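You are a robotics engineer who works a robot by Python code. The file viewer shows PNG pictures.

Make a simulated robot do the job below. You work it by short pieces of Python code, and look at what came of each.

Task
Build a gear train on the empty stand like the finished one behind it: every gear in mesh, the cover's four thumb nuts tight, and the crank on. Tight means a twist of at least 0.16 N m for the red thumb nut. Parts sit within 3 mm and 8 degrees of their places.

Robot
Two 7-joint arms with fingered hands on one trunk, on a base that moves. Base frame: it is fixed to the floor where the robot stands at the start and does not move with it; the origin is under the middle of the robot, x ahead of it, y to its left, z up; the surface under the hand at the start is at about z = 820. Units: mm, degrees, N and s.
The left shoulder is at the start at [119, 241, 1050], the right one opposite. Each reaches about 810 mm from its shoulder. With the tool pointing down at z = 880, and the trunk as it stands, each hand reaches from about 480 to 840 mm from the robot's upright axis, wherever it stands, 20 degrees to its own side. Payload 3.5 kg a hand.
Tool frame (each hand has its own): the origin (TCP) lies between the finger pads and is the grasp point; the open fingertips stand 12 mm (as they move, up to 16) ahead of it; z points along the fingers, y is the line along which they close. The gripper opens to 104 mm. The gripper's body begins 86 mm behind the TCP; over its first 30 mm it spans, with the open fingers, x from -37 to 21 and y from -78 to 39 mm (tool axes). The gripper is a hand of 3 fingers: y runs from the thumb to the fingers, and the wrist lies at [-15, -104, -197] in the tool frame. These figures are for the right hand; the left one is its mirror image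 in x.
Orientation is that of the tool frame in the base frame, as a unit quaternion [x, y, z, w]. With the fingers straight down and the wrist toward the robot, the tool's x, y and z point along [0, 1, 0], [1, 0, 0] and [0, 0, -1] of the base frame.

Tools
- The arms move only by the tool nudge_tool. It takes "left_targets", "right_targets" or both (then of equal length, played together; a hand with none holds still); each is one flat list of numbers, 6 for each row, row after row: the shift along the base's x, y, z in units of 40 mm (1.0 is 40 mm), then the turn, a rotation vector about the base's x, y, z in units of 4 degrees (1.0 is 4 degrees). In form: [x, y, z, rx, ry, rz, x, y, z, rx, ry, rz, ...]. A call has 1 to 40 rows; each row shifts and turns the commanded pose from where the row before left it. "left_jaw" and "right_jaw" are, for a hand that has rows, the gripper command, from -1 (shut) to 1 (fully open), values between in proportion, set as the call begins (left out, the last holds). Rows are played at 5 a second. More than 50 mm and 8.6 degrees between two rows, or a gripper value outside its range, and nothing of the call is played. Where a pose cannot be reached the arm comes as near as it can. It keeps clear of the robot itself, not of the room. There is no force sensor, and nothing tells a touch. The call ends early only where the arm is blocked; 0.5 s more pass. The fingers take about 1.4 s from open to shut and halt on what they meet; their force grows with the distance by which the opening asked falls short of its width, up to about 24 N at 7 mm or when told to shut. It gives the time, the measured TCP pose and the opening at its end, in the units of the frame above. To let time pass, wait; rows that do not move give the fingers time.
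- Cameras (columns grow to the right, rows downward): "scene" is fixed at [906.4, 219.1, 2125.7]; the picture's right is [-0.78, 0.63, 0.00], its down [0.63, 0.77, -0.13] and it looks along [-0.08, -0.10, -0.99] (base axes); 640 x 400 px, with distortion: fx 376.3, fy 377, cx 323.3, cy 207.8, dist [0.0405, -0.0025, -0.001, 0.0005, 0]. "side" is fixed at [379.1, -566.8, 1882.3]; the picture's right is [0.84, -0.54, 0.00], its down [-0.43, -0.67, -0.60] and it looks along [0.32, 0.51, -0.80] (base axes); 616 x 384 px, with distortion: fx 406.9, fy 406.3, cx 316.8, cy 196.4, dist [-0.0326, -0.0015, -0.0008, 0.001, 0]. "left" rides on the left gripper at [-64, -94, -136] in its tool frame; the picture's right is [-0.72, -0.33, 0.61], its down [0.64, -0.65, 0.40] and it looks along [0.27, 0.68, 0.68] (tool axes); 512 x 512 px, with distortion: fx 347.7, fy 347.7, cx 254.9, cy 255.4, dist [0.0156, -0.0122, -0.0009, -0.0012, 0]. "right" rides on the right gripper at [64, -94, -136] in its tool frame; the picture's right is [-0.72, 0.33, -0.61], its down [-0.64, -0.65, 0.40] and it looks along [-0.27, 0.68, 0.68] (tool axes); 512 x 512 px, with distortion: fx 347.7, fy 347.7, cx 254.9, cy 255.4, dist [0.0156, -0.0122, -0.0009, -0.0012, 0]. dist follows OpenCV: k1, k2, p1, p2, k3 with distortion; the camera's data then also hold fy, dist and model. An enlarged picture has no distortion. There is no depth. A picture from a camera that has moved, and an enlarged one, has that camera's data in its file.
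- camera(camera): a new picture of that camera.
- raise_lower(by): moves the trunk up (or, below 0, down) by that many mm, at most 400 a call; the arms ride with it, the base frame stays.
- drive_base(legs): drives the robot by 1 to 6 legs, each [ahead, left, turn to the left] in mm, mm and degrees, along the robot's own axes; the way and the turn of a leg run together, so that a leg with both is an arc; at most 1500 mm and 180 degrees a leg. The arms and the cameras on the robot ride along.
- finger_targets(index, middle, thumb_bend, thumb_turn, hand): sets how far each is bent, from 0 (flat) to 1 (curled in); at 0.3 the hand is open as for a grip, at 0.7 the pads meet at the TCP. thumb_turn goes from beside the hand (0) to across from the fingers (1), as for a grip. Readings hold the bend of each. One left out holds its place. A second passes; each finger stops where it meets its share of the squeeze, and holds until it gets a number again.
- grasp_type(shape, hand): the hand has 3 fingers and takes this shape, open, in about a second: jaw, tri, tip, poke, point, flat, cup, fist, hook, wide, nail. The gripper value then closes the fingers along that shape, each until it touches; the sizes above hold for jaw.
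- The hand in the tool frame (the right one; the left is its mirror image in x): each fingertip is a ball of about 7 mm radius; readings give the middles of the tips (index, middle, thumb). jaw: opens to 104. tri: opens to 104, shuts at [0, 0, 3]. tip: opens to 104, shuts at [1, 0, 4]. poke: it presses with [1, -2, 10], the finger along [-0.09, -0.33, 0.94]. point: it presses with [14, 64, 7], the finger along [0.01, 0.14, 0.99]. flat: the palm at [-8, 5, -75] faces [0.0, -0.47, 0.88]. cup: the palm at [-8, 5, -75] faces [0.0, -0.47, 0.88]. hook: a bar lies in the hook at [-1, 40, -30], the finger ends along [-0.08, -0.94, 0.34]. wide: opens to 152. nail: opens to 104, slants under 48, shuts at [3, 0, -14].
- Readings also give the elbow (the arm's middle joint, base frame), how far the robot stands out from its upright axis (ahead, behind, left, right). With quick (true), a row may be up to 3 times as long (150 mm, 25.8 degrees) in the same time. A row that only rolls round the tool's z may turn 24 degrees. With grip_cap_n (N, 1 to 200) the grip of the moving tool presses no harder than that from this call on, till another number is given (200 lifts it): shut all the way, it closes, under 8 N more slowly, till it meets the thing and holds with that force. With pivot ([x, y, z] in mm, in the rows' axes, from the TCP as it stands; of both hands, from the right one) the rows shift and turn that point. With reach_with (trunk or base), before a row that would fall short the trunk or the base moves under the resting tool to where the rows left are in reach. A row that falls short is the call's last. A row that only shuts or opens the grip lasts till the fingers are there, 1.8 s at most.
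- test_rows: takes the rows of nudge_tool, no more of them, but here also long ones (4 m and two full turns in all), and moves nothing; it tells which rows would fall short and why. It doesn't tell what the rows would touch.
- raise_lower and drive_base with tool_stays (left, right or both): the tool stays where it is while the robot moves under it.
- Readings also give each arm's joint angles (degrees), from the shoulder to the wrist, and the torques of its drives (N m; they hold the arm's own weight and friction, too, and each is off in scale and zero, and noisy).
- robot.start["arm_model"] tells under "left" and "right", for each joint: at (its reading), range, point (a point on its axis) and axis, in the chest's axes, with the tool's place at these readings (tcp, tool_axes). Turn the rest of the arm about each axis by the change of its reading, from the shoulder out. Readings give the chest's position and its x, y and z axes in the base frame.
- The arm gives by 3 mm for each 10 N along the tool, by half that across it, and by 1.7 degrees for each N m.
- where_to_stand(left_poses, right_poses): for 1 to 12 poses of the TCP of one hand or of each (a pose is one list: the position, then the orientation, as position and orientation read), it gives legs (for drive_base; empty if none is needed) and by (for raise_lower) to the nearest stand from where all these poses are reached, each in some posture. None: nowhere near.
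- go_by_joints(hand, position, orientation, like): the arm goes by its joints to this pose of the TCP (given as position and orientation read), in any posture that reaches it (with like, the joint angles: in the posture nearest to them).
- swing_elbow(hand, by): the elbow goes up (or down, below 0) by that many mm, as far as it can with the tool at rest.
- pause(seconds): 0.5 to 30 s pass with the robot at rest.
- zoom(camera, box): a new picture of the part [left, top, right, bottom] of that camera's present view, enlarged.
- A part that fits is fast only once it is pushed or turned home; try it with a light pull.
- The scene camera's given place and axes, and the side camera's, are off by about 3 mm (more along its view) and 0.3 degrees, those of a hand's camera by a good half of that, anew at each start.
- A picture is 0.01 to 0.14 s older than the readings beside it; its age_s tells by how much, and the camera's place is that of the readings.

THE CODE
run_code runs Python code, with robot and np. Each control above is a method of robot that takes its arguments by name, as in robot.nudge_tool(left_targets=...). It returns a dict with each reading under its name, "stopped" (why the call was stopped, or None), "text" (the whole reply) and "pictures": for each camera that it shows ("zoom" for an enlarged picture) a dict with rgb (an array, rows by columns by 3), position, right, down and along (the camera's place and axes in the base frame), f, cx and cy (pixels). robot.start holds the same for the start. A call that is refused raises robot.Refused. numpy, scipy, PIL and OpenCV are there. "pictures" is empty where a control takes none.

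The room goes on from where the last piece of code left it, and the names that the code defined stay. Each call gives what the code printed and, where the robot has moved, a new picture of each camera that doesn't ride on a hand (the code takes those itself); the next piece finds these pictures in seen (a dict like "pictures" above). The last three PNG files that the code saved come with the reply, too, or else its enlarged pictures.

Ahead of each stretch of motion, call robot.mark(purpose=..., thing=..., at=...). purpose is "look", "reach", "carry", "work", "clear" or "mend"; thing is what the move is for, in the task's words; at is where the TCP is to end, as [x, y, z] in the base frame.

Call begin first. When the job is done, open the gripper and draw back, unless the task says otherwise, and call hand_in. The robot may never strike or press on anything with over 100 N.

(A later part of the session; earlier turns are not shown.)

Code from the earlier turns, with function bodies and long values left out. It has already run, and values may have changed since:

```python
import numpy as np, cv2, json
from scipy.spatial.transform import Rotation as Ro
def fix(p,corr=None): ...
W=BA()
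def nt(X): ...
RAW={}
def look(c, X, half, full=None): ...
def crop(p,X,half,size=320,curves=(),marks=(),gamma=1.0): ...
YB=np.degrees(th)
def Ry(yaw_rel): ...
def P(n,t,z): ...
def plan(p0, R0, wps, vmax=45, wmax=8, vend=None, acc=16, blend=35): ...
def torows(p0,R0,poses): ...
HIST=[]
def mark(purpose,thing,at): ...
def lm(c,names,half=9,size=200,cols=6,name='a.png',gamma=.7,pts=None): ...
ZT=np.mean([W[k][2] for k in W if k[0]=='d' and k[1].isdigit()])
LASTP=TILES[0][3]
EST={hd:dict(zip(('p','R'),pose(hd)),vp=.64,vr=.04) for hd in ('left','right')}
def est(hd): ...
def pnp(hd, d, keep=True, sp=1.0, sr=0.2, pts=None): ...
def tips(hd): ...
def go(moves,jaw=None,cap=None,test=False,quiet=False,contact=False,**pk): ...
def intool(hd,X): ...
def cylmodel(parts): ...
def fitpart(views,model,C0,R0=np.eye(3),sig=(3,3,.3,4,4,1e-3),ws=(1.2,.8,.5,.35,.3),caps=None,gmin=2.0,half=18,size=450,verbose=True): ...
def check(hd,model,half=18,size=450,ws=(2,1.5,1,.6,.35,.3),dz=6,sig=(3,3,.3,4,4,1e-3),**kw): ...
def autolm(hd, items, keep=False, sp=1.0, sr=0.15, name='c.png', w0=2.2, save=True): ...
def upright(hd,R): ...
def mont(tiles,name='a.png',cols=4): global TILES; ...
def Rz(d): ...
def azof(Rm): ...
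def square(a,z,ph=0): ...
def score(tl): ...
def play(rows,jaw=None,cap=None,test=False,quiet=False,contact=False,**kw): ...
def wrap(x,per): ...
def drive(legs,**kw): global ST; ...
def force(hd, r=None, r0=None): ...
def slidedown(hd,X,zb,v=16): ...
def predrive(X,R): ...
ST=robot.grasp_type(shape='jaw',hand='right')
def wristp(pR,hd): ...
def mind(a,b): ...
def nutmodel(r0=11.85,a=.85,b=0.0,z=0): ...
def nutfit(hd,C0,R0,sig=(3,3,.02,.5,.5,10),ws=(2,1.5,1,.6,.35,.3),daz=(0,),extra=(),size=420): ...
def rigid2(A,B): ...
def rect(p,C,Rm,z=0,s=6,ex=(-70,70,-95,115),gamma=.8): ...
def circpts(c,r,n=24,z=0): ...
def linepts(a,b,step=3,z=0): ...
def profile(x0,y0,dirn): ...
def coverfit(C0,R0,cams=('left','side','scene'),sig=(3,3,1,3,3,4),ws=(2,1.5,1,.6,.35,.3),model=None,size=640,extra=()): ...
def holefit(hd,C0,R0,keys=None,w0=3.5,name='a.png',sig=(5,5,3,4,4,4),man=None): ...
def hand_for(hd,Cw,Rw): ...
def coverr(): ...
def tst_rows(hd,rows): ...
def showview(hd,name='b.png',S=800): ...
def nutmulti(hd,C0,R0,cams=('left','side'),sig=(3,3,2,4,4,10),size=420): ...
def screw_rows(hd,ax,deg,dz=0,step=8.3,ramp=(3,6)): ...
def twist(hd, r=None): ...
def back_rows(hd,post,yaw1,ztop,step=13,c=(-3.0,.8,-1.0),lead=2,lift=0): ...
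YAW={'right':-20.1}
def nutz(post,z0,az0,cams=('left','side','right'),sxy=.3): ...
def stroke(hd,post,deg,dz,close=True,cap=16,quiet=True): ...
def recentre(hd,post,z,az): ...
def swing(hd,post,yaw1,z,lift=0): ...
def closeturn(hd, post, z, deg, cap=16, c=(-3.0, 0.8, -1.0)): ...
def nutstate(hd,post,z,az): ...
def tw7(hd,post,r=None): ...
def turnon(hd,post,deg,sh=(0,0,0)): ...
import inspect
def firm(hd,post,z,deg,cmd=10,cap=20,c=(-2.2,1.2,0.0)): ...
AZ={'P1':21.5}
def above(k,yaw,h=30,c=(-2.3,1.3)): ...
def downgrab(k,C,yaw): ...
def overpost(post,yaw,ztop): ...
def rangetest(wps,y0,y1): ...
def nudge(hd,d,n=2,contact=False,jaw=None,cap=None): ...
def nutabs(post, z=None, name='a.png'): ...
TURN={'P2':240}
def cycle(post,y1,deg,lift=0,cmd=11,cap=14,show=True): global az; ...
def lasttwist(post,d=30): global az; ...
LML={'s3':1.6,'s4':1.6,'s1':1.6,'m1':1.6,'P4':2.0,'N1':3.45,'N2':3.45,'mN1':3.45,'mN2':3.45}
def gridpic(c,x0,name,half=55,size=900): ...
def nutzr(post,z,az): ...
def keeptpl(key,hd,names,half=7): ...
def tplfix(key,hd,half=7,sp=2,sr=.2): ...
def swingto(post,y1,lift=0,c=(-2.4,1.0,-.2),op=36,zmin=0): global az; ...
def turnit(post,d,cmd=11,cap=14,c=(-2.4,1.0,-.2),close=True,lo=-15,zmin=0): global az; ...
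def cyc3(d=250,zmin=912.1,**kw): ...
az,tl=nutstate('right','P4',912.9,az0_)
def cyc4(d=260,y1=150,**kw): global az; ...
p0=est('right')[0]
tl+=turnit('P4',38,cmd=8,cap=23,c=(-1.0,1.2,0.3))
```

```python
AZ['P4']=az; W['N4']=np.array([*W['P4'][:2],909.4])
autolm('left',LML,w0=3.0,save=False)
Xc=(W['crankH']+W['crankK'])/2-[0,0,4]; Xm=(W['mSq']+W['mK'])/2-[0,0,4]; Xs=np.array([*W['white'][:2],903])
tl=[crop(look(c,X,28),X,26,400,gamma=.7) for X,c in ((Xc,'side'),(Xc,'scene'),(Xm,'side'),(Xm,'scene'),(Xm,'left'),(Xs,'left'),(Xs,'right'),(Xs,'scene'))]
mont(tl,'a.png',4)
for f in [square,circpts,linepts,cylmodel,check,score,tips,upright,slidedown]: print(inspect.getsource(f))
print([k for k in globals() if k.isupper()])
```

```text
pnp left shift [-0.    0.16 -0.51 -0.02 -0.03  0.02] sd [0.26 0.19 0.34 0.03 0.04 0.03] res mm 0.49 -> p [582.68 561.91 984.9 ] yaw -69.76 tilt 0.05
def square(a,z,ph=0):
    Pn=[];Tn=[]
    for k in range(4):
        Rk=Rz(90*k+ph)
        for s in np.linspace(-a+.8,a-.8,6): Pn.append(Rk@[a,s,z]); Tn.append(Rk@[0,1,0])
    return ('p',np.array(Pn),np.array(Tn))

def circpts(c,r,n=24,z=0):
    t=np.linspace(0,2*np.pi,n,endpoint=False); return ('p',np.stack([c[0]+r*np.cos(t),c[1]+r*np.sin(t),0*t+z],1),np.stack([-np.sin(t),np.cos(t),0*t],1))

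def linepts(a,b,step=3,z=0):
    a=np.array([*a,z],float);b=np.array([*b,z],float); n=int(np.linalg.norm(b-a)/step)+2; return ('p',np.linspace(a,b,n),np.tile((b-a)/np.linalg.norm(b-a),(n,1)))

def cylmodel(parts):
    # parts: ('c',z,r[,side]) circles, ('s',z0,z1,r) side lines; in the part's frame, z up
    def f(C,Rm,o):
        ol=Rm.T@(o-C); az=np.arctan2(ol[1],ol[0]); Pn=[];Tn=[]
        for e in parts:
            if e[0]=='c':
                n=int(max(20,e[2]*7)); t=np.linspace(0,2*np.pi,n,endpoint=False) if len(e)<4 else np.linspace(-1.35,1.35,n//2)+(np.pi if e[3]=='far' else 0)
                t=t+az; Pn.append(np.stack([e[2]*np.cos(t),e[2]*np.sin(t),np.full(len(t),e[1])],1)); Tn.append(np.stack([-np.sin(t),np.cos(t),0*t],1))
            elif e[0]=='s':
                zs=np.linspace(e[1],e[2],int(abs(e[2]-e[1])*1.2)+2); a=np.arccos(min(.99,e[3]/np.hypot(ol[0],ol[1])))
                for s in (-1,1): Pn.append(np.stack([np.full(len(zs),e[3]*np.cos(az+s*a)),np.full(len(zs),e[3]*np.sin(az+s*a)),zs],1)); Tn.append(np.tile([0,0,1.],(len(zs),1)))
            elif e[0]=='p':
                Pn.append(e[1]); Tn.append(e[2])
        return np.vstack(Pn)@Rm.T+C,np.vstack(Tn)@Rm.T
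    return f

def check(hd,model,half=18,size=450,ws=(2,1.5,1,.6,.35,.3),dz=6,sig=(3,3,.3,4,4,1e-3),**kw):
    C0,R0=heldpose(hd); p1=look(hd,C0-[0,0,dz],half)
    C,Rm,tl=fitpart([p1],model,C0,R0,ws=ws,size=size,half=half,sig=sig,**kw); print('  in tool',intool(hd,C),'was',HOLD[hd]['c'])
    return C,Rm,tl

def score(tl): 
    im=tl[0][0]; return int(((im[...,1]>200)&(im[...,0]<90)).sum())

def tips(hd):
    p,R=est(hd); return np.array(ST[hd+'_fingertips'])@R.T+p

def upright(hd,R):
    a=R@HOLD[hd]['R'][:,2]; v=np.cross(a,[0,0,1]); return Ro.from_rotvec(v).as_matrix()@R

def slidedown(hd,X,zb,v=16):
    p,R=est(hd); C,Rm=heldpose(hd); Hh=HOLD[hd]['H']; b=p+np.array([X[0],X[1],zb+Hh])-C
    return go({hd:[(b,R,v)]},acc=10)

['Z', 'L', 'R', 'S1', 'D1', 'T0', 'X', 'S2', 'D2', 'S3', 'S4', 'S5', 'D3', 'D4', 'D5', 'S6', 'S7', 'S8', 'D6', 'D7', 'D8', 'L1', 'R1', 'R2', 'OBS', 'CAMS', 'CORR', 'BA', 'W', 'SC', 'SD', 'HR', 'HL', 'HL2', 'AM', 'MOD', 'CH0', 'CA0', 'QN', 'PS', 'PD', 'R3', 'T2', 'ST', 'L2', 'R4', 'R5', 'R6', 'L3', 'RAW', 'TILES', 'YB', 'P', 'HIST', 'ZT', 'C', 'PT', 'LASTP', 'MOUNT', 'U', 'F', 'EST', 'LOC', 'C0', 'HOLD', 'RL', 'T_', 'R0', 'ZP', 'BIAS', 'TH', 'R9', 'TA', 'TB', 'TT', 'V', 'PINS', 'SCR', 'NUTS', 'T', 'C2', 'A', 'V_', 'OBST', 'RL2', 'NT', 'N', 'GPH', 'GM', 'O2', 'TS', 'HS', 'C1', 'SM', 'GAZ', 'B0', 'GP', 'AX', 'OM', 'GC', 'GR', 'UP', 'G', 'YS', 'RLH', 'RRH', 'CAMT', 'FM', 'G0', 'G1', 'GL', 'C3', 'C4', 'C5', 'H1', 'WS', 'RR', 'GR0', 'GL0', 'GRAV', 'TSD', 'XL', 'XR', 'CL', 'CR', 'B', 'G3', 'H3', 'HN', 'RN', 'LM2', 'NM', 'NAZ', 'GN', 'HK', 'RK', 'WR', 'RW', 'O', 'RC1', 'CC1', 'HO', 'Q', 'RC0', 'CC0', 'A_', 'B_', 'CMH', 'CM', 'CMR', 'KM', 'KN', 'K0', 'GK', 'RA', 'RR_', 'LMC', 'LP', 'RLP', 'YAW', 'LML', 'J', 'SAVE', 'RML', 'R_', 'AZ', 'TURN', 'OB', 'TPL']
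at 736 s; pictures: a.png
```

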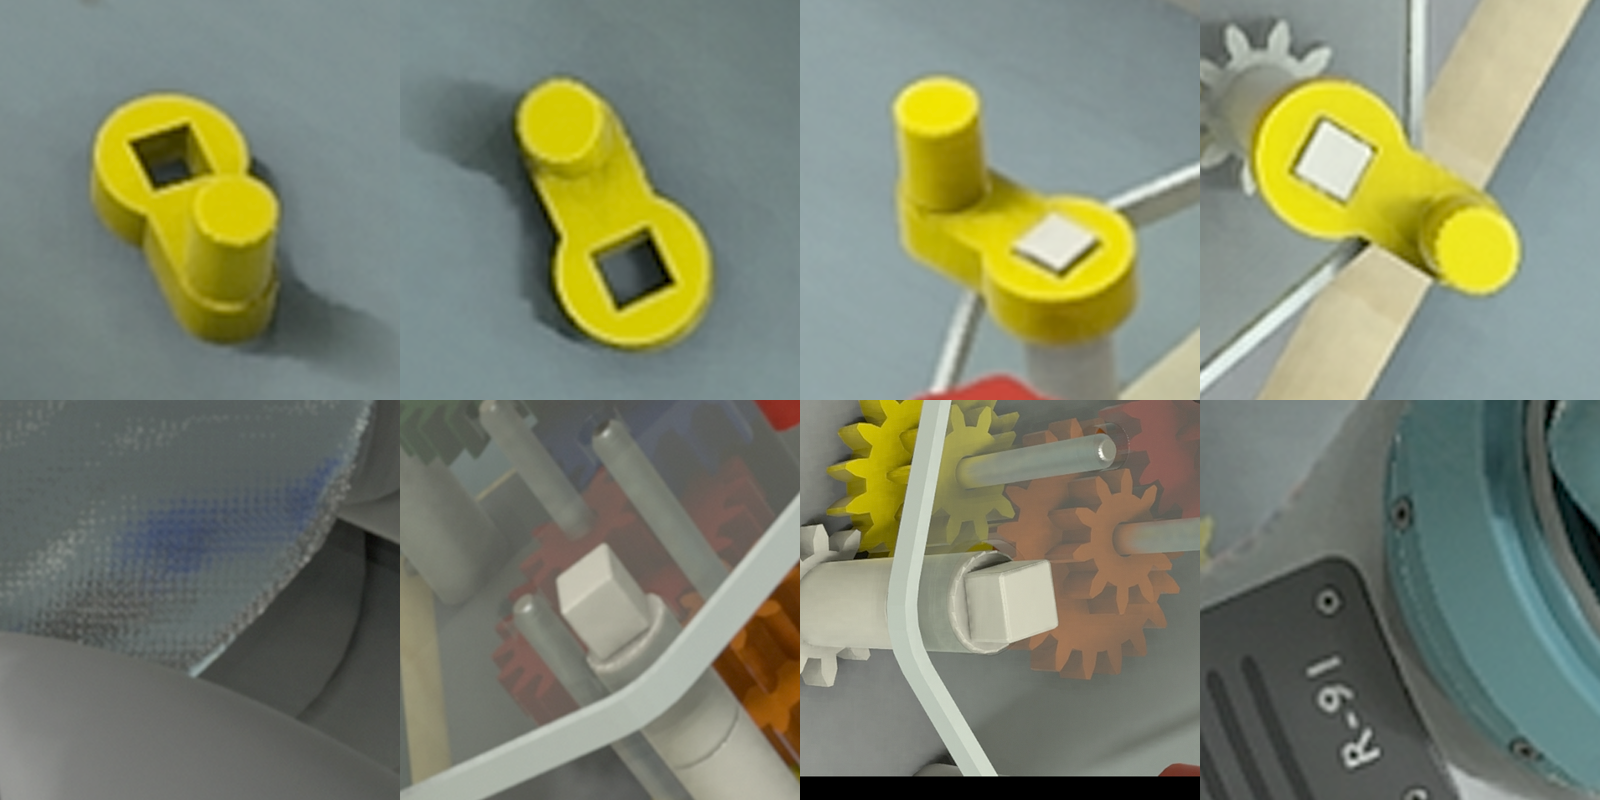

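```python
print(ST['time'],ST['right_grip_width'],YAW)
t2=lm('right',['s1','s2','s3','s4','m1','m3','N1','N2','N3','mN1','mN2'],half=7,size=240,cols=4,name='b.png')
Xs=np.array([*W['white'][:2],904])
tl=[crop(look(c,Xs,12),Xs,11,520,gamma=.8) for c in ('left','right')]
mont(tl,'a.png',2); mont(t2,'b.png',4)
```

```text
736.2 15.8 {'right': -38}
at 736 s; pictures: a.png, b.png
```

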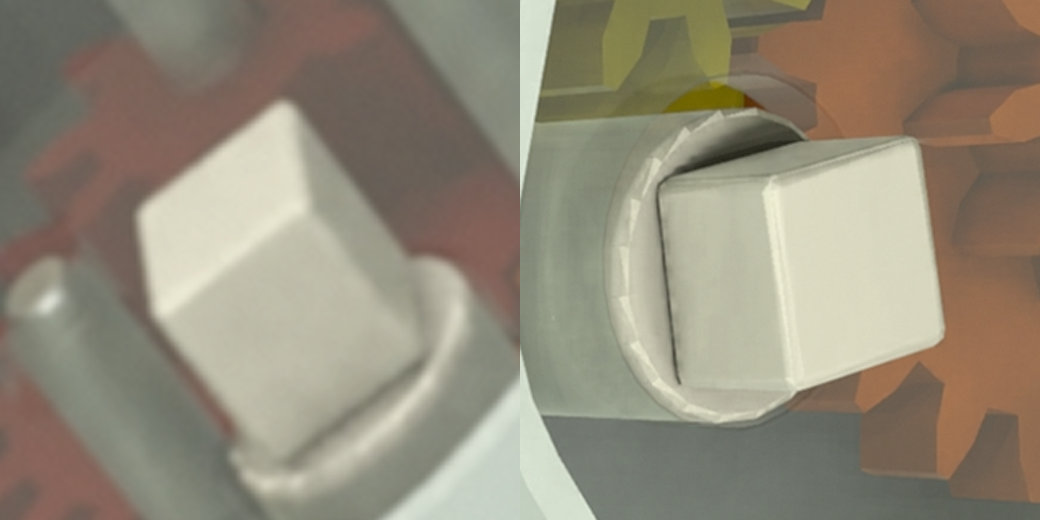

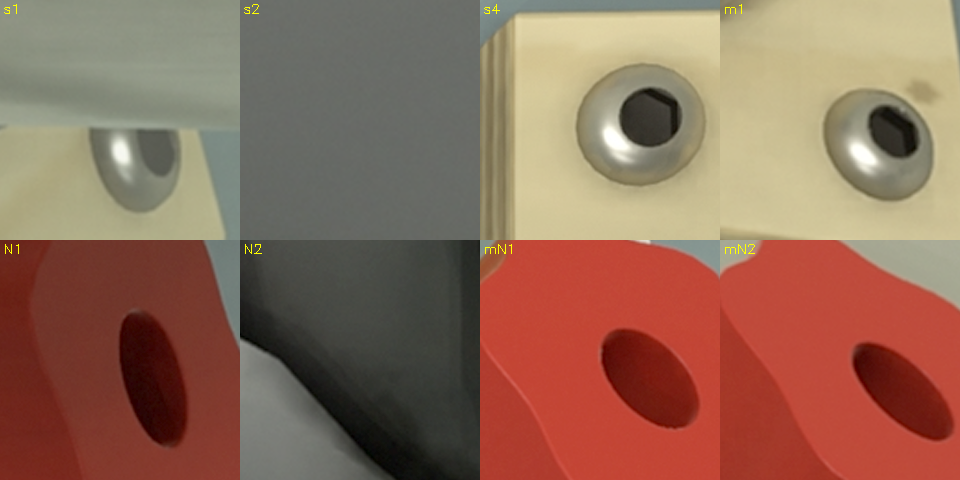

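```python
pc=est('right')[0]
pnp('right',{'s4':(651,116),'m1':(893,131),'N1':(153,378),'mN1':(650,378),'mN2':(903,391)},keep=False,sp=3,sr=.3)
Xs=np.array([*W['white'][:2],907.3])
vs=[look(c,Xs-[0,0,3],12) for c in ('left','right')]
for a in (3.3,3.4,3.5,3.6):
    C,Rm,tl=fitpart(vs,cylmodel([square(a,0)]),Xs,Rz(YB),sig=(2,2,2,.1,.1,10),ws=(1.2,.8,.5,.35,.25),half=10,size=400,gmin=.6)
    print(a,nt(C),azof(Rm)-YB)
    if a==3.5: out=tl; SQ=(C,Rm)
def crankm(rh=10,a=3.9,L=19.2,rk=5.5,hk=13.3):
    return cylmodel([circpts((0,0),rh,40)[:1]+tuple(x[5:36] for x in circpts((0,0),rh,40)[1:]),square(a,0),circpts((L,0),rk,24,hk),linepts((9,6.3),(13,6.3),2),linepts((9,-6.3),(13,-6.3),2)])
CK=crankm()
Rc0=Rz(YB-123.6); vs=[look(c,W['crankH'],28) for c in ('side','scene')]
Cc_,Rc_,tl=fitpart(vs,CK,W['crankH'],Rc0,sig=(2,2,.3,.1,.1,10),ws=(1.5,1,.6,.35,.3),half=24,size=400,gmin=1.5); out+=tl; print(nt(Cc_),azof(Rc_)-YB)
Xm=W['mSq']-[0,0,1]; vs=[look(c,Xm,28) for c in ('side','scene')]
Cm_,Rm_,tl=fitpart(vs,CK,Xm,Rz(YB+90),sig=(2,2,2,.1,.1,10),ws=(1.5,1,.6,.35,.3),half=24,size=400,gmin=1.5); out+=tl; print(nt(Cm_),azof(Rm_)-YB)
mont(out,'a.png',4)
```

```text
pnp right shift [-0.59  2.4  -0.35  0.12  0.05  0.43] sd [0.09 0.1  0.18 0.08 0.08 0.04] res mm 0.12 -> p [766.6  258.46 909.34] yaw -37.57 tilt 0.13
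fit C [709.88 254.84 907.38] shift [0.34 0.2  0.08] rot [-0.   -0.    0.09] axis [-0.  0.  1.] sd [0.15 0.25 0.24 0.1  0.1  2.84] inliers [(19, 24, 0.068), (13, 24, 0.014)]
3.3 [754.2   -6.62 907.38] 0.08683316313321043
fit C [709.7  254.95 907.47] shift [0.16 0.31 0.17] rot [-0.   -0.   -0.24] axis [-0.  0.  1.] sd [0.19 0.26 0.22 0.1  0.1  3.04] inliers [(18, 24, 0.031), (10, 24, 0.046)]
3.4 [754.08  -6.45 907.47] -0.23953809989803787
fit C [709.54 255.08 907.53] shift [0.   0.44 0.23] rot [-0.   -0.   -0.28] axis [-0.  0.  1.] sd [0.2  0.25 0.23 0.1  0.1  3.11] inliers [(15, 24, 0.036), (16, 24, 0.077)]
3.5 [753.97  -6.28 907.53] -0.275660429511543
fit C [708.89 254.77 907.4 ] shift [-0.64  0.13  0.1 ] rot [-0.   -0.    0.45] axis [-0.  0.  1.] sd [0.14 0.28 0.33 0.1  0.1  2.7 ] inliers [(6, 24, 0.064), (18, 24, 0.027)]
3.6 [753.26  -6.34 907.4 ] 0.4512731316921119
fit C [879.24 -10.78 826.51] shift [ 0.13  0.06 -0.92] rot [ 0.   0.  -0.1] axis [ 0. -0.  1.] sd [0.14 0.12 0.23 0.1  0.1  0.76] inliers [(39, 87, 0.105), (32, 87, 0.099)]
[ 821.17 -314.44  826.51] -123.69589129253507
fit C [852.25 445.81 905.94] shift [ 0.22  0.43 -0.37] rot [-0.    0.   -0.55] axis [0. 0. 1.] sd [0.12 0.15 0.19 0.1  0.1  0.65] inliers [(38, 87, 0.094), (35, 87, 0.105)]
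[953.88 123.27 905.94] 89.44581772642186
at 736 s; pictures: a.png
```

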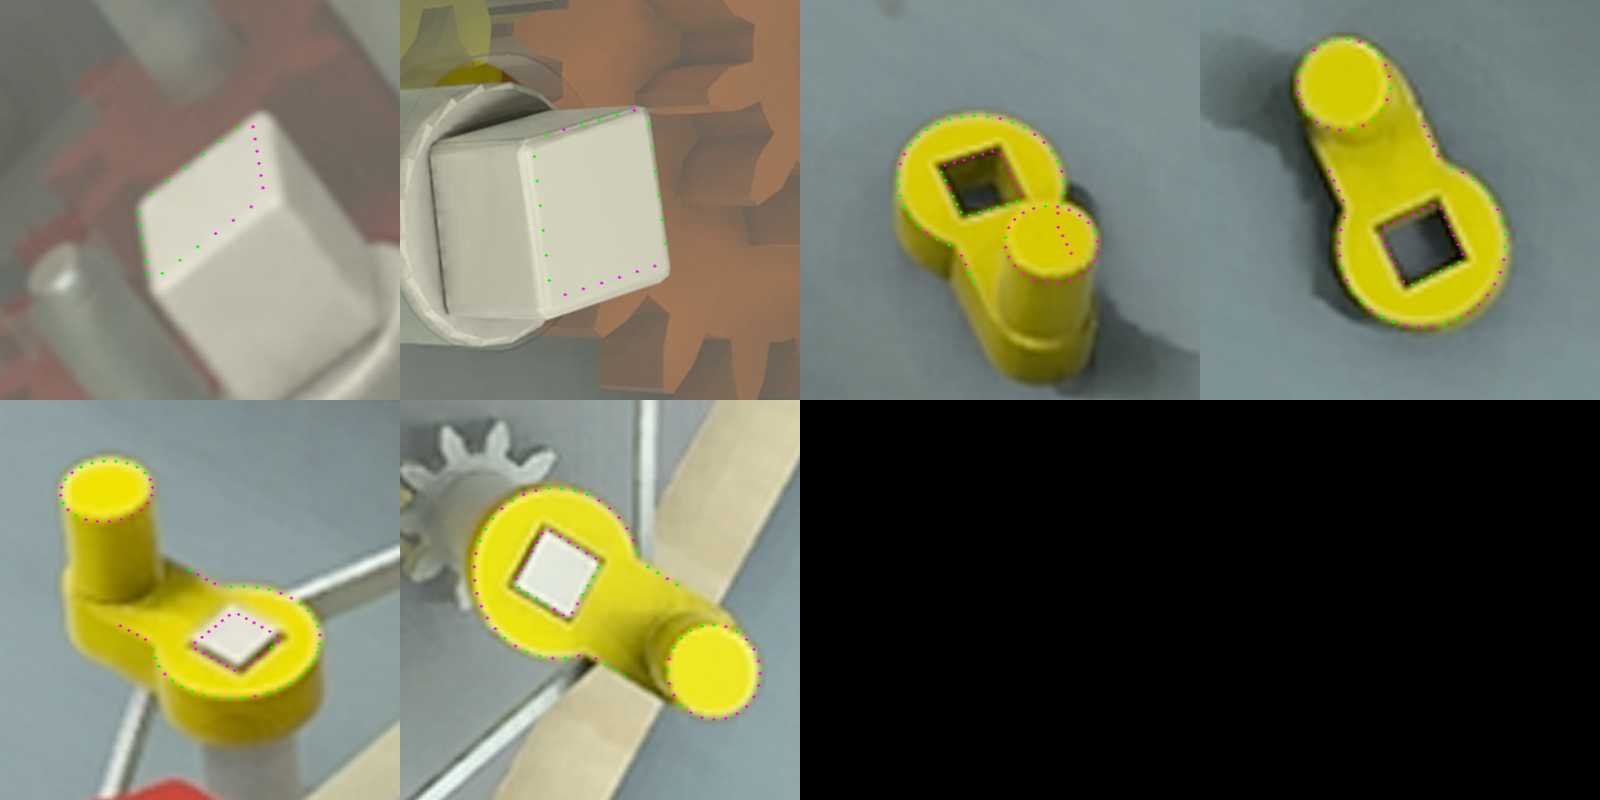

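```python
vs=[look(c,Xs-[0,0,3],12) for c in ('left','right')]; out=[]
for a in (3.8,3.9,4.0,4.1):
    C,Rm,tl=fitpart(vs,cylmodel([square(a,0)]),Xs+[-.4,0,0],Rz(YB),sig=(2,2,2,.1,.1,10),ws=(.8,.5,.35,.25),half=10,size=400,gmin=.6)
    print(a,nt(C),azof(Rm)-YB)
    if a==3.9: SQ=(C,Rm)
    if a in(3.9,4.0): out+=tl
q=fix(vs[1])
for zz in (898.3,898.8,899.3):
    C,Rm,tl=fitpart([vs[1]],cylmodel([('c',0,6.0,'near')]),np.array([*SQ[0][:2],zz]),sig=(.1,.1,2,.1,.1,.1),ws=(.5,.35,.25),half=10,size=400,gmin=.6)
out+=tl
mont(out,'a.png',3)
p,R=est('right')
for y in range(-100,130,20):
    wps=[(p+[0,0,35],R),(P(815,-250,940),Ry((y-38)/2)),(np.array([*W['crankH'][:2],ZT+7]),Ry(y))]
    ps=plan(p,R,wps,vmax=140,wmax=24,acc=200); print(y,tst_rows('right',torows(p,R,ps))[:110])
```

```text
fit C [708.91 255.53 907.72] shift [-0.23  0.89  0.42] rot [-0.    0.   -0.39] axis [0. 0. 1.] sd [0.15 0.27 0.22 0.1  0.1  2.54] inliers [(11, 24, 0.012), (17, 24, 0.081)]
3.8 [753.53  -5.63 907.72] -0.3850737286674075
fit C [709.08 255.23 907.42] shift [-0.06  0.59  0.12] rot [-0.   -0.    0.42] axis [-0.  0.  1.] sd [0.12 0.24 0.26 0.1  0.1  2.19] inliers [(11, 24, 0.065), (21, 24, 0.045)]
3.9 [753.59  -5.98 907.42] 0.4194416069657798
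fit C [709.06 255.19 907.34] shift [-0.08  0.55  0.04] rot [-0.   -0.    0.48] axis [-0.  0.  1.] sd [0.18 0.22 0.28 0.1  0.1  2.07] inliers [(15, 24, 0.051), (19, 24, 0.064)]
4.0 [753.56  -6.   907.34] 0.4840468822754005
fit C [708.98 255.19 907.24] shift [-0.16  0.55 -0.06] rot [-0.  -0.   0.5] axis [-0.  0.  1.] sd [0.26 0.3  0.32 0.1  0.1  2.84] inliers [(18, 24, 0.089), (13, 24, 0.091)]
4.1 [753.48  -5.97 907.24] 0.500497635000162
fit C [709.07 255.23 898.34] shift [-0.01 -0.    0.04] rot [ 0. -0. -0.] axis [-0. -0.  1.] sd [0.09 0.1  0.4  0.1  0.1  0.1 ] inliers [(13, 21, 0.072)]
fit C [709.06 255.23 898.37] shift [-0.02 -0.   -0.43] rot [ 0. -0.  0.] axis [-0. -0.  1.] sd [0.11 0.1  0.38 0.1  0.1  0.1 ] inliers [(14, 21, 0.075)]
fit C [709.06 255.23 898.43] shift [-0.01 -0.   -0.87] rot [ 0. -0.  0.] axis [-0. -0.  1.] sd [0.1  0.1  0.38 0.1  0.1  0.1 ] inliers [(17, 21, 0.089)]
-100 ok
-80 ok
-60 ok
-40 ok
-20 ok
0 ok
20 ok
40 ok
60 ok
80 ok
100 ok
120 right hand would fall short: row 8 (row 8: the arm is stretched; short by 8.0 mm and 4.0 degrees; the last pos
at 736 s; pictures: scene, side, a.png
```

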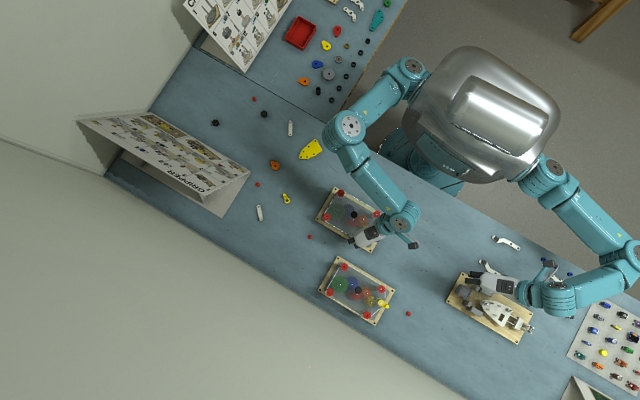

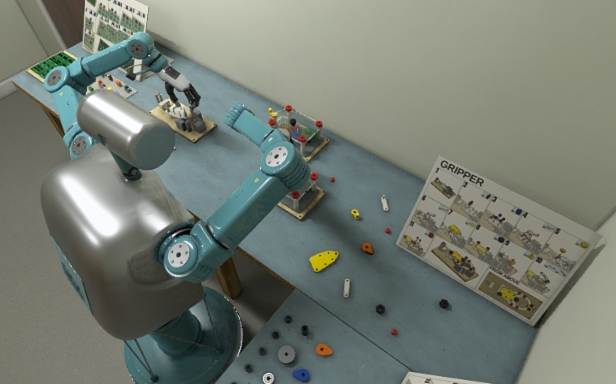

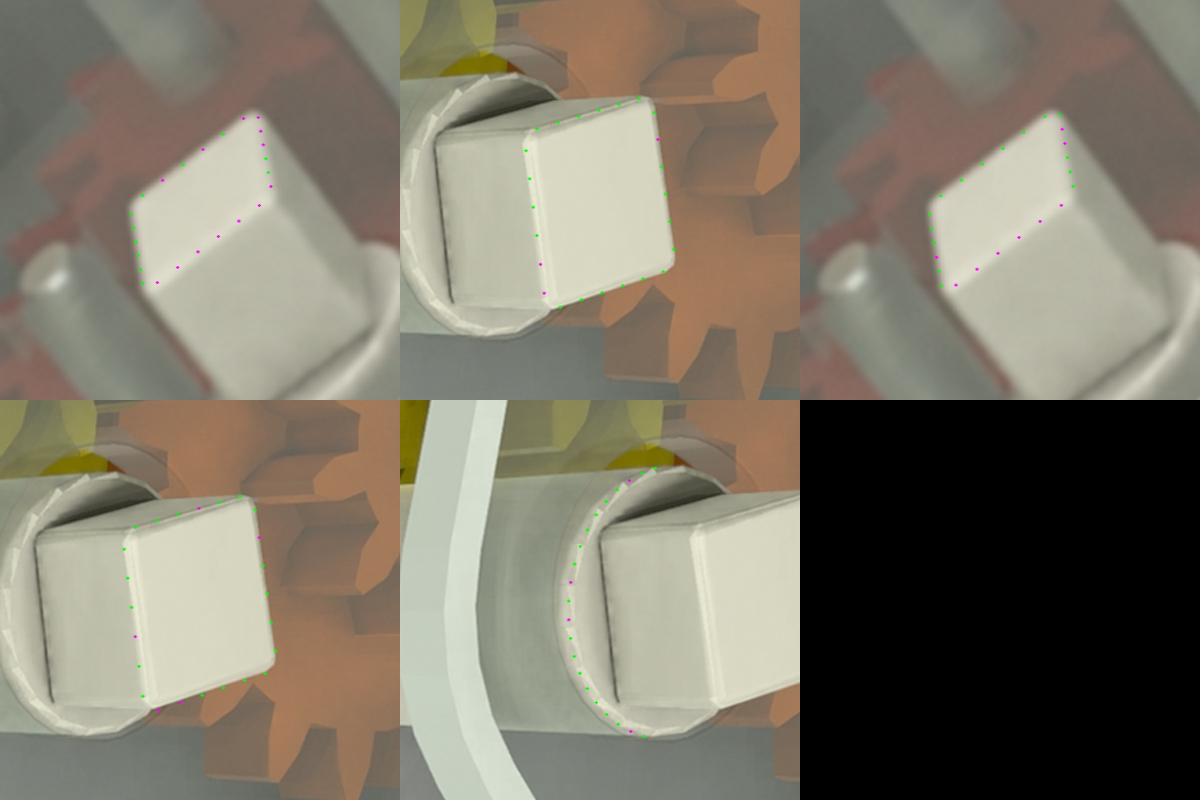

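```python
SQ=(np.array([709.07,255.2,907.35]),Rz(YB+.4)); W['sq']=SQ[0]
last=None
for h in HIST:
    for hd in ('right','left'):
        if h.get(hd+'_shape') in('nail','tip'):
            s=(hd,h[hd+'_shape'],round(h[hd+'_grip_width']/3))
            if s!=last and hd=='right': print(round(h['time'],1),hd,h[hd+'_shape'],h[hd+'_grip_width'],h[hd+'_fingertips'],h[hd+'_bend'],'z',h[hd+'_position'][2]); last=s
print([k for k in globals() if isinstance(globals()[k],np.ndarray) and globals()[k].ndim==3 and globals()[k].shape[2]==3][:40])
print({k:type(v) for k,v in [('RAW',RAW),('LASTP',LASTP)]})
```

```text
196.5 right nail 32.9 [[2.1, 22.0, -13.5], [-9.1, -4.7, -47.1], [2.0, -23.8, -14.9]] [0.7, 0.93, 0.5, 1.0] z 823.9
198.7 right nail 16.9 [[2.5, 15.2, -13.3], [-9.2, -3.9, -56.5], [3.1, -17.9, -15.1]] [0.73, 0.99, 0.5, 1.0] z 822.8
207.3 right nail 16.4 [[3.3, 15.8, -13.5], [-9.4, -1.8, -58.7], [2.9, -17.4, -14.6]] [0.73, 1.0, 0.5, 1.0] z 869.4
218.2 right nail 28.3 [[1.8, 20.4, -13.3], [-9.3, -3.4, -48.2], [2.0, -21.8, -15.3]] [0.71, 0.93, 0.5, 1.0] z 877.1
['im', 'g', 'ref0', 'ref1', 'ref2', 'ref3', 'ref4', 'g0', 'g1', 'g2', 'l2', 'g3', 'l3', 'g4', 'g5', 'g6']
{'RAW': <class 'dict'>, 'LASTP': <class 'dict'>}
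at 736 s; pictures: none, as the robot has not moved
```

```python
p,R=est('right')
def ckpose(y,z,c=(2.7,-1.0)): Rr=Ry(y); return np.array([*W['crankH'][:2],z])-Rr@np.array([c[0],c[1],0]),Rr
for y in (105,110,113,116,120,125):
    wps=[(p+[0,0,35],R),(P(815,-250,940),Ry((y-38)/2)),ckpose(y,ZT+30),ckpose(y,ZT-6)]
    ps=plan(p,R,wps); t=robot.test_rows(right_targets=[float(x) for x in np.concatenate(torows(p,R,ps))])['text']; print(y,len(ps),t.split('\n')[0][:420])
qq=lambda a:[*map(float,a[0]),*map(float,Ro.from_matrix(a[1]).as_quat())]
print(robot.where_to_stand(right_poses=[qq(ckpose(120,ZT-6)),qq(ckpose(120,ZT+40)),qq((W['sq']+[0,0,-10],Ry(-26)))])['text'][:400])
```

```text
105 22 every row is in reach
110 23 every row is in reach
113 23 every row is in reach
116 24 right hand would fall short: row 22 (row 22: joint 6 at its end (1 is at the shoulder); short by 5.0 mm and 2.0 degrees; the last pose is in reach with the trunk moved by -150.0 mm; with reach_with the robot looks for a place from which the rows are in reach)
120 24 right hand would fall short: row 22 (row 22: joint 6 at its end (1 is at the shoulder); short by 8.0 mm and 3.0 degrees; the last pose is in reach with the trunk moved by -150.0 mm; with reach_with the robot looks for a place from which the rows are in reach)
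125 25 right hand would fall short: row 23 (row 23: joint 6 at its end (1 is at the shoulder); short by 15.0 mm and 7.0 degrees; the last pose is in reach with the trunk moved by -150.0 mm; with reach_with the robot looks for a place from which the rows are in reach)
legs: [[150.0, -150.0, 0.0]]
by: 100.0
at 736 s; pictures: scene, side
```

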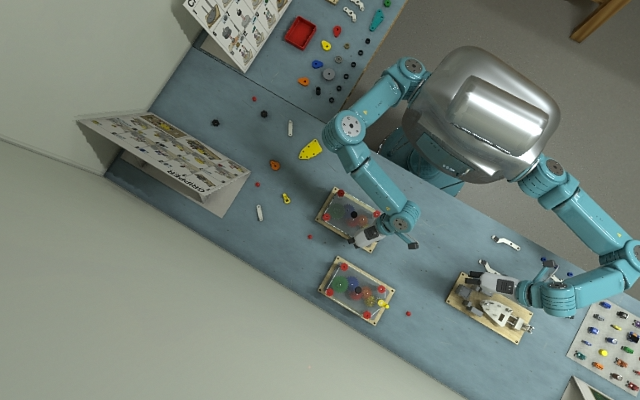

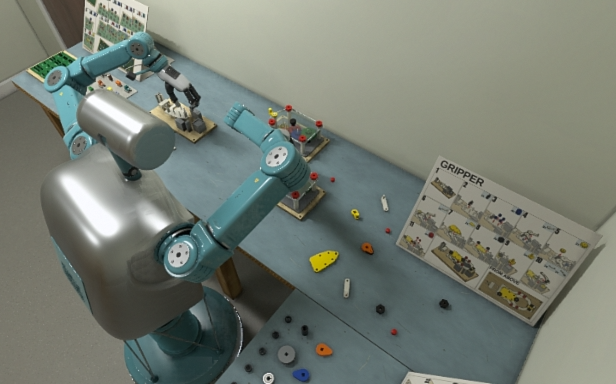

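```python
p,R=est('right'); wps=[(p+[0,0,36],R,20)]
mark('clear','thumb nut',p+[0,0,36])
play({'right':[np.zeros(6)]*3+torows(p,R,plan(p,R,wps))},{'right':40},quiet=True)
mark('reach','crank',[*W['crankH'][:2],ZT-5])
hdg=ST['robot x, y, heading'][2]; a_=np.radians(YB-hdg); drive([[135*np.sin(a_),-135*np.cos(a_),0]])
ST=robot.grasp_type(shape='nail',hand='right'); print(ST['right_fingertips'],ST['right_grip_width'])
p,R=est('right')
for y in (116,120,125,130):
    wps=[(P(815,-255,930),Ry(.5*y)),ckpose(y,ZT+45),ckpose(y,ZT-6)]
    ps=plan(p,R,wps); t=robot.test_rows(right_targets=[float(x) for x in np.concatenate(torows(p,R,ps))])['text']; print(y,len(ps),t.split('\n')[0][:300])
t3=lm('left',['s1','s3','s4','m1','N1','N2','N3','N4','sq','mN1'],half=9,size=240,cols=5,name='a.png')
```

```text
base [255.44 -42.33] 12.1 None L [741.9  189.95 985.  ] R [ 807.8  -160.73  944.9 ]
[[-0.6, 57.4, 3.0], [-8.8, -4.4, -44.9], [-0.4, -58.5, 2.1]] 95.3
116 23 every row is in reach
120 24 every row is in reach
125 25 every row is in reach
130 25 every row is in reach
at 744 s; pictures: scene, side, a.png
```

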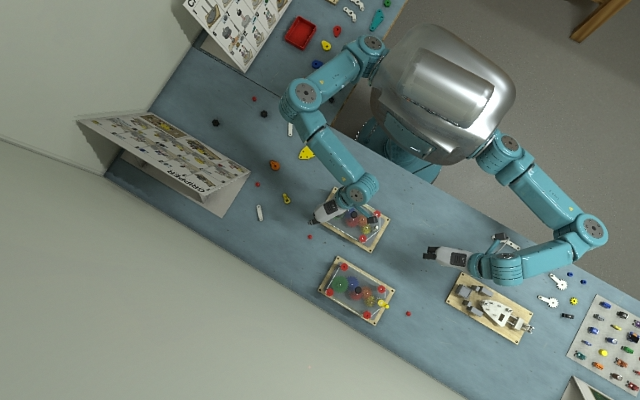

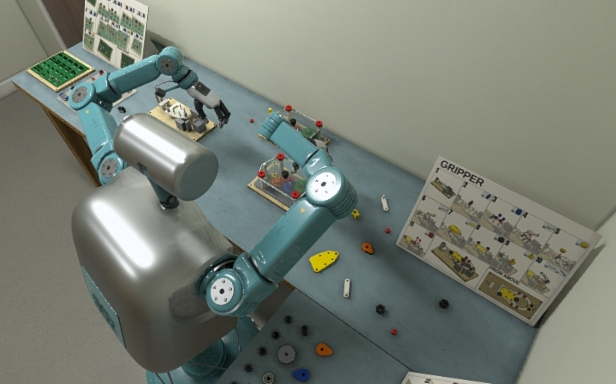

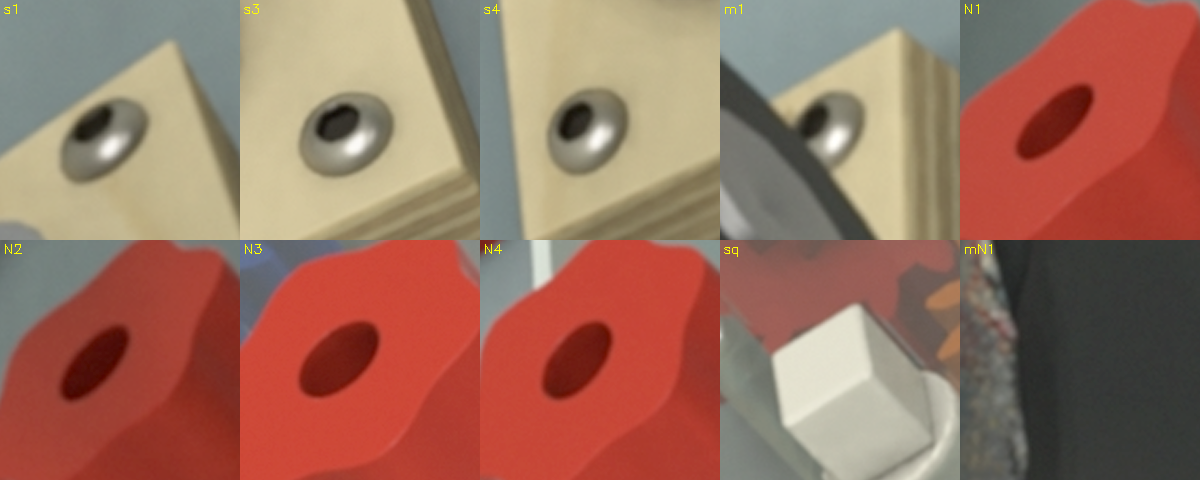

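```python
pnp('left',{'s1':(93,123),'s3':(337,123),'s4':(575,121),'N1':(1055,122),'N2':(95,363),'N3':(339,360),'N4':(577,360),'sq':(823,364)},keep=False,sp=3,sr=.5)
LML={'s3':1.6,'s4':1.6,'s1':1.6,'N1':3.45,'N2':3.45,'N3':3.45,'N4':3.45}
autolm('left',LML,w0=.8)
W['crankH']=np.array([879.2,-10.8,ZT+8])
a,Ra=ckpose(123,ZT+22)
wps=[(P(815,-255,930),Ry(55)),(a+[0,0,22],Ra),(a,Ra,20)]
go({'right':wps},{'right':33}); YAW['right']=123
CK=crankm(a=4.2)
pn=look('right',W['crankH'],30)
C,Rm,tl=fitpart([pn],CK,W['crankH'],Rz(YB-123.7),sig=(3,3,.02,.1,.1,5),ws=(3,2,1.5,1,.6,.35,.3),half=26,size=700,gmin=1.5); print(intool('right',C),azof(Rm)-YB)
t2=[crop(look(c,W['crankH']+[0,0,15],50),W['crankH']+[0,0,15],48,700,gamma=.7) for c in ('side',)]
mont(tl+t2,'a.png',2)
```

```text
pnp left shift [-0.74 -0.33 -0.65  0.01  0.16 -0.08] sd [0.23 0.15 0.3  0.04 0.05 0.03] res mm 0.3 -> p [629.56 434.67 984.35] yaw -69.84 tilt 0.06
pnp left shift [ 0.65 -0.25  0.37  0.09  0.09 -0.07] sd [0.24 0.19 0.31 0.04 0.05 0.03] res mm 0.33 -> p [630.21 434.42 984.73] yaw -69.91 tilt 0.11
right t=753.2 est [879.34  -8.35 842.09] nt [ 822.1  -312.19] yaw 122.8 reading-pred [-1.51  0.24  2.67] [ 0.2   0.1  -0.43] open 33.4 tips [[2.5, 23.9, -13.7], [-9.2, -3.6, -46.7], [2.6, -25.0, -15.1]] 
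   q [103.4, 23.7, -85.4, 46.3, 121.6, -101.4, -104.2] tau [11.67, -0.91, 5.43, 0.86, 0.41, -0.23, 0.1] elbow [ 614. -432. 1036.] 
fit C [877.76 -12.89 827.33] shift [-1.44 -2.09 -0.  ] rot [-0.02 -0.    0.48] axis [-0.  0.  1.] sd [0.16 0.19 0.02 0.14 0.1  0.98] inliers [(54, 87, 0.109)]
[ 4.59 -1.5  14.76] -123.2213685720416
at 753 s; pictures: scene, side, c.png, a.png
```

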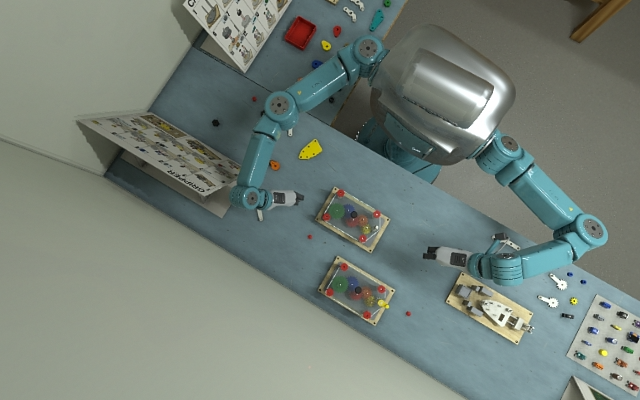

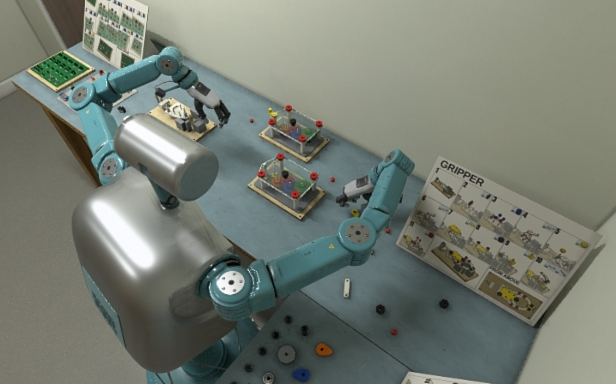

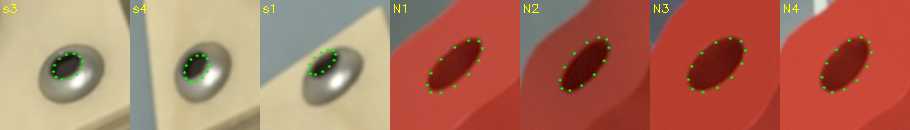

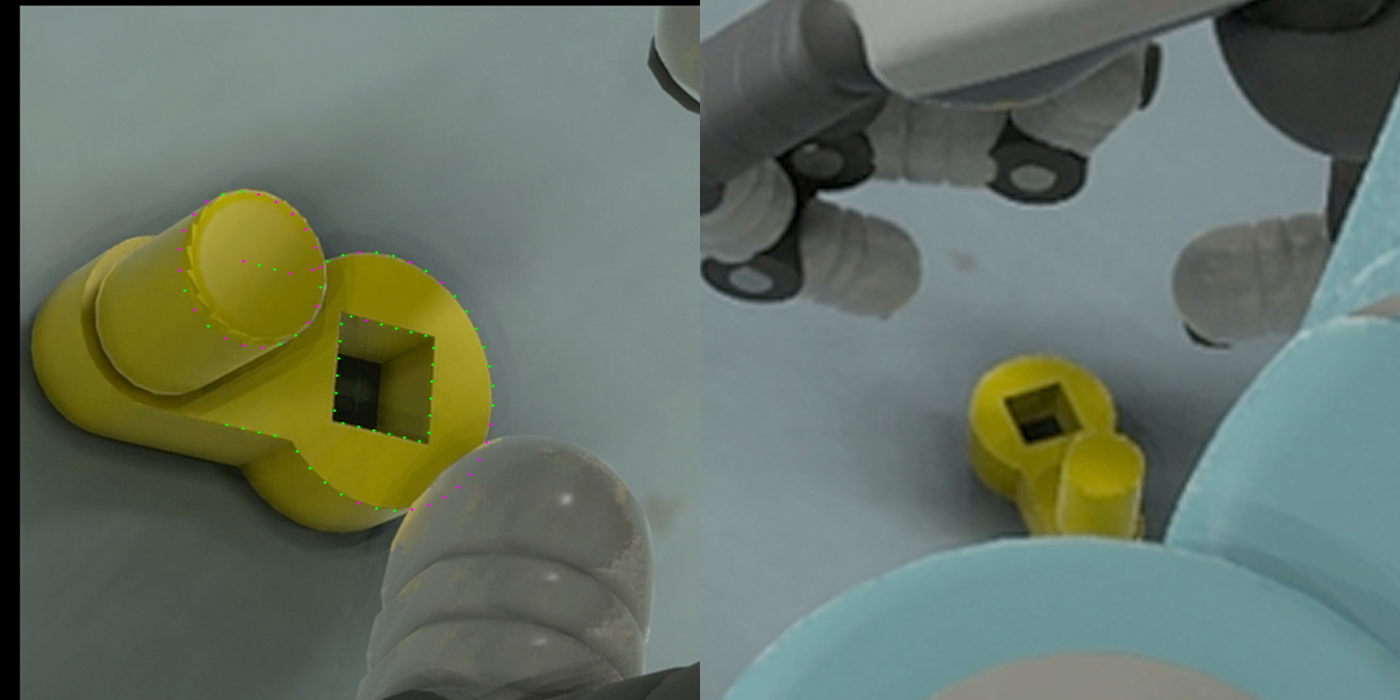

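```python
showview('right','a.png')
t2=lm('right',['s1','s2','s3','s4','m1','m2','d1','d5','N1','N2'],half=7,size=240,cols=4,name='b.png')
```

```text
at 753 s; pictures: a.png, b.png
```

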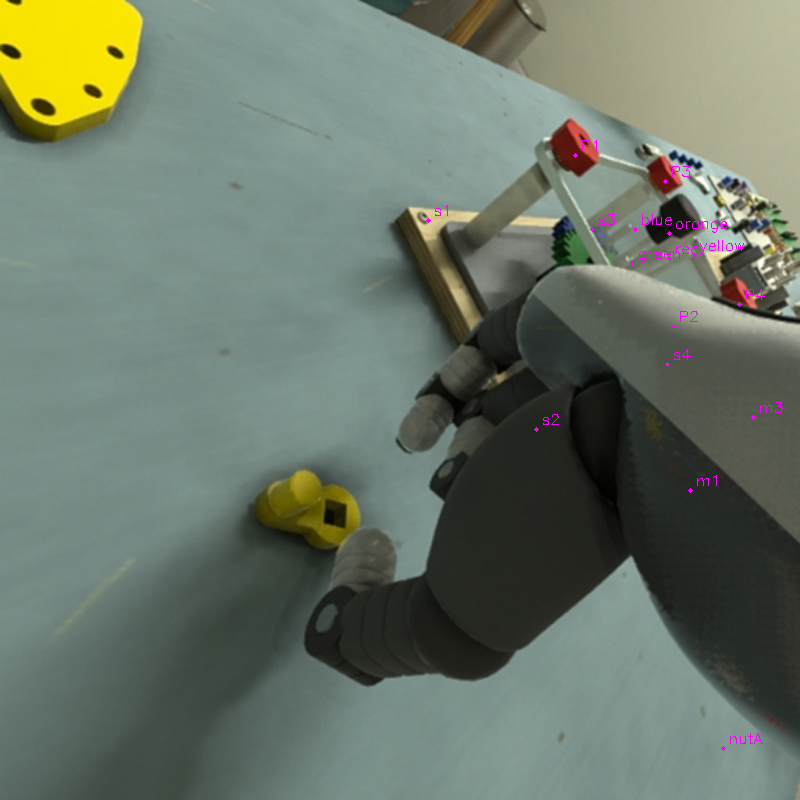

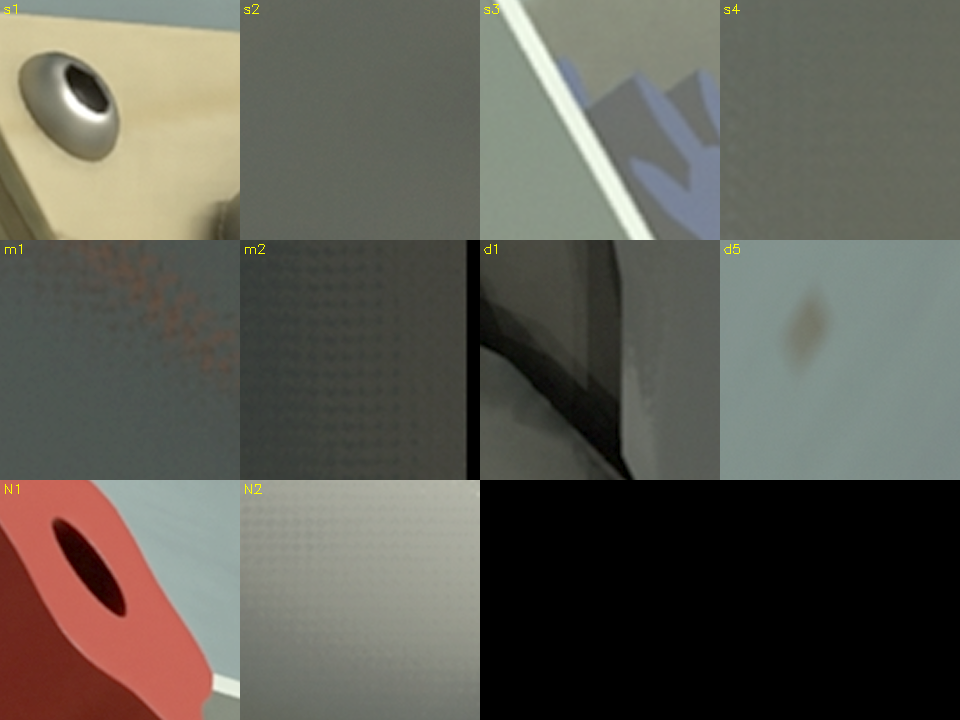

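```python
pnp('right',{'s1':(86,88),'d5':(807,329),'N1':(90,567)},keep=False,sp=3,sr=.2)
def ckfit(C0,R0,sig=(3,3,.02,.1,.1,5),ws=(2,1.5,1,.6,.35,.3),cams=('right',),size=600,**kw):
    C,Rm,tl=fitpart([look(c,C0,30) for c in cams],CK,C0,R0,sig=sig,ws=ws,half=24,size=size,gmin=1.5,**kw)
    print('  in tool',intool('right',C),'angle %.1f'%wrap(azof(Rm)-YB,360),'axis in tool',(est('right')[1].T@Rm[:,2]).round(3)); return C,Rm,tl
def crankm(rh=10,a=4.2,L=19.2,rk=5.3,hk=13.2):
    c=circpts((0,0),rh,40)
    return cylmodel([(c[0],c[1][5:36],c[2][5:36]),square(a,0),circpts((L,0),rk,24,hk),linepts((9,6.3),(15,6.3),2),linepts((9,-6.3),(15,-6.3),2)])
CK=crankm()
C,Rm,tl=ckfit(W['crankH'],Rz(YB-123.4))
Rr=Ry(123); a=np.array([C[0],C[1],ZT-5.2])-Rr@np.array([2.8,-.8,0]); r0=ST
mark('reach','crank',a)
go({'right':[(a,Rr,10)]},contact=True)
print('force',force('right',ST,r0))
C2,R2,t2=ckfit(C,Rm)
t3=lm('right',['s1','d5','N1'],half=7,size=240,cols=4,name='b.png')
mont(tl+t2,'a.png',2); mont(t3,'b.png',4)
```

```text
pnp right shift [ 1.71  1.64  0.49 -0.   -0.09 -0.1 ] sd [0.37 0.22 0.35 0.14 0.11 0.14] res mm 0.07 -> p [881.05  -6.71 842.58] yaw 122.66 tilt 0.12
fit C [879.35 -10.96 827.33] shift [ 0.15 -0.16 -0.  ] rot [-0.01 -0.    0.12] axis [-0.  0.  1.] sd [0.14 0.18 0.02 0.11 0.1  0.71] inliers [(51, 89, 0.086)]
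  in tool [ 4.45 -1.22 15.24] angle -123.3 axis in tool [-0.  0. -1.]
right t=754.5 est [880.38  -8.24 814.13] nt [ 823.11 -312.45] yaw 123.0 reading-pred [-1.68 -0.06 -1.43] [0.2  0.1  0.24] open 33.4 tips [[2.5, 23.9, -13.7], [-9.2, -3.6, -46.7], [2.6, -25.0, -15.1]] 
   q [101.0, 23.3, -87.7, 45.5, 121.9, -98.8, -107.2] tau [11.68, 0.64, 5.4, 1.16, 0.44, -0.16, 0.11] elbow [ 615. -433. 1029.] 
force [ 0.33 -0.7   0.42]
fit C [879.6  -10.33 827.33] shift [0.26 0.63 0.  ] rot [-0.01  0.   -2.41] axis [0. 0. 1.] sd [0.11 0.14 0.02 0.11 0.1  0.85] inliers [(50, 89, 0.087)]
  in tool [  2.15  -0.63 -13.2 ] angle -125.7 axis in tool [-0.  0. -1.]
at 754 s; pictures: scene, side, a.png, b.png
```

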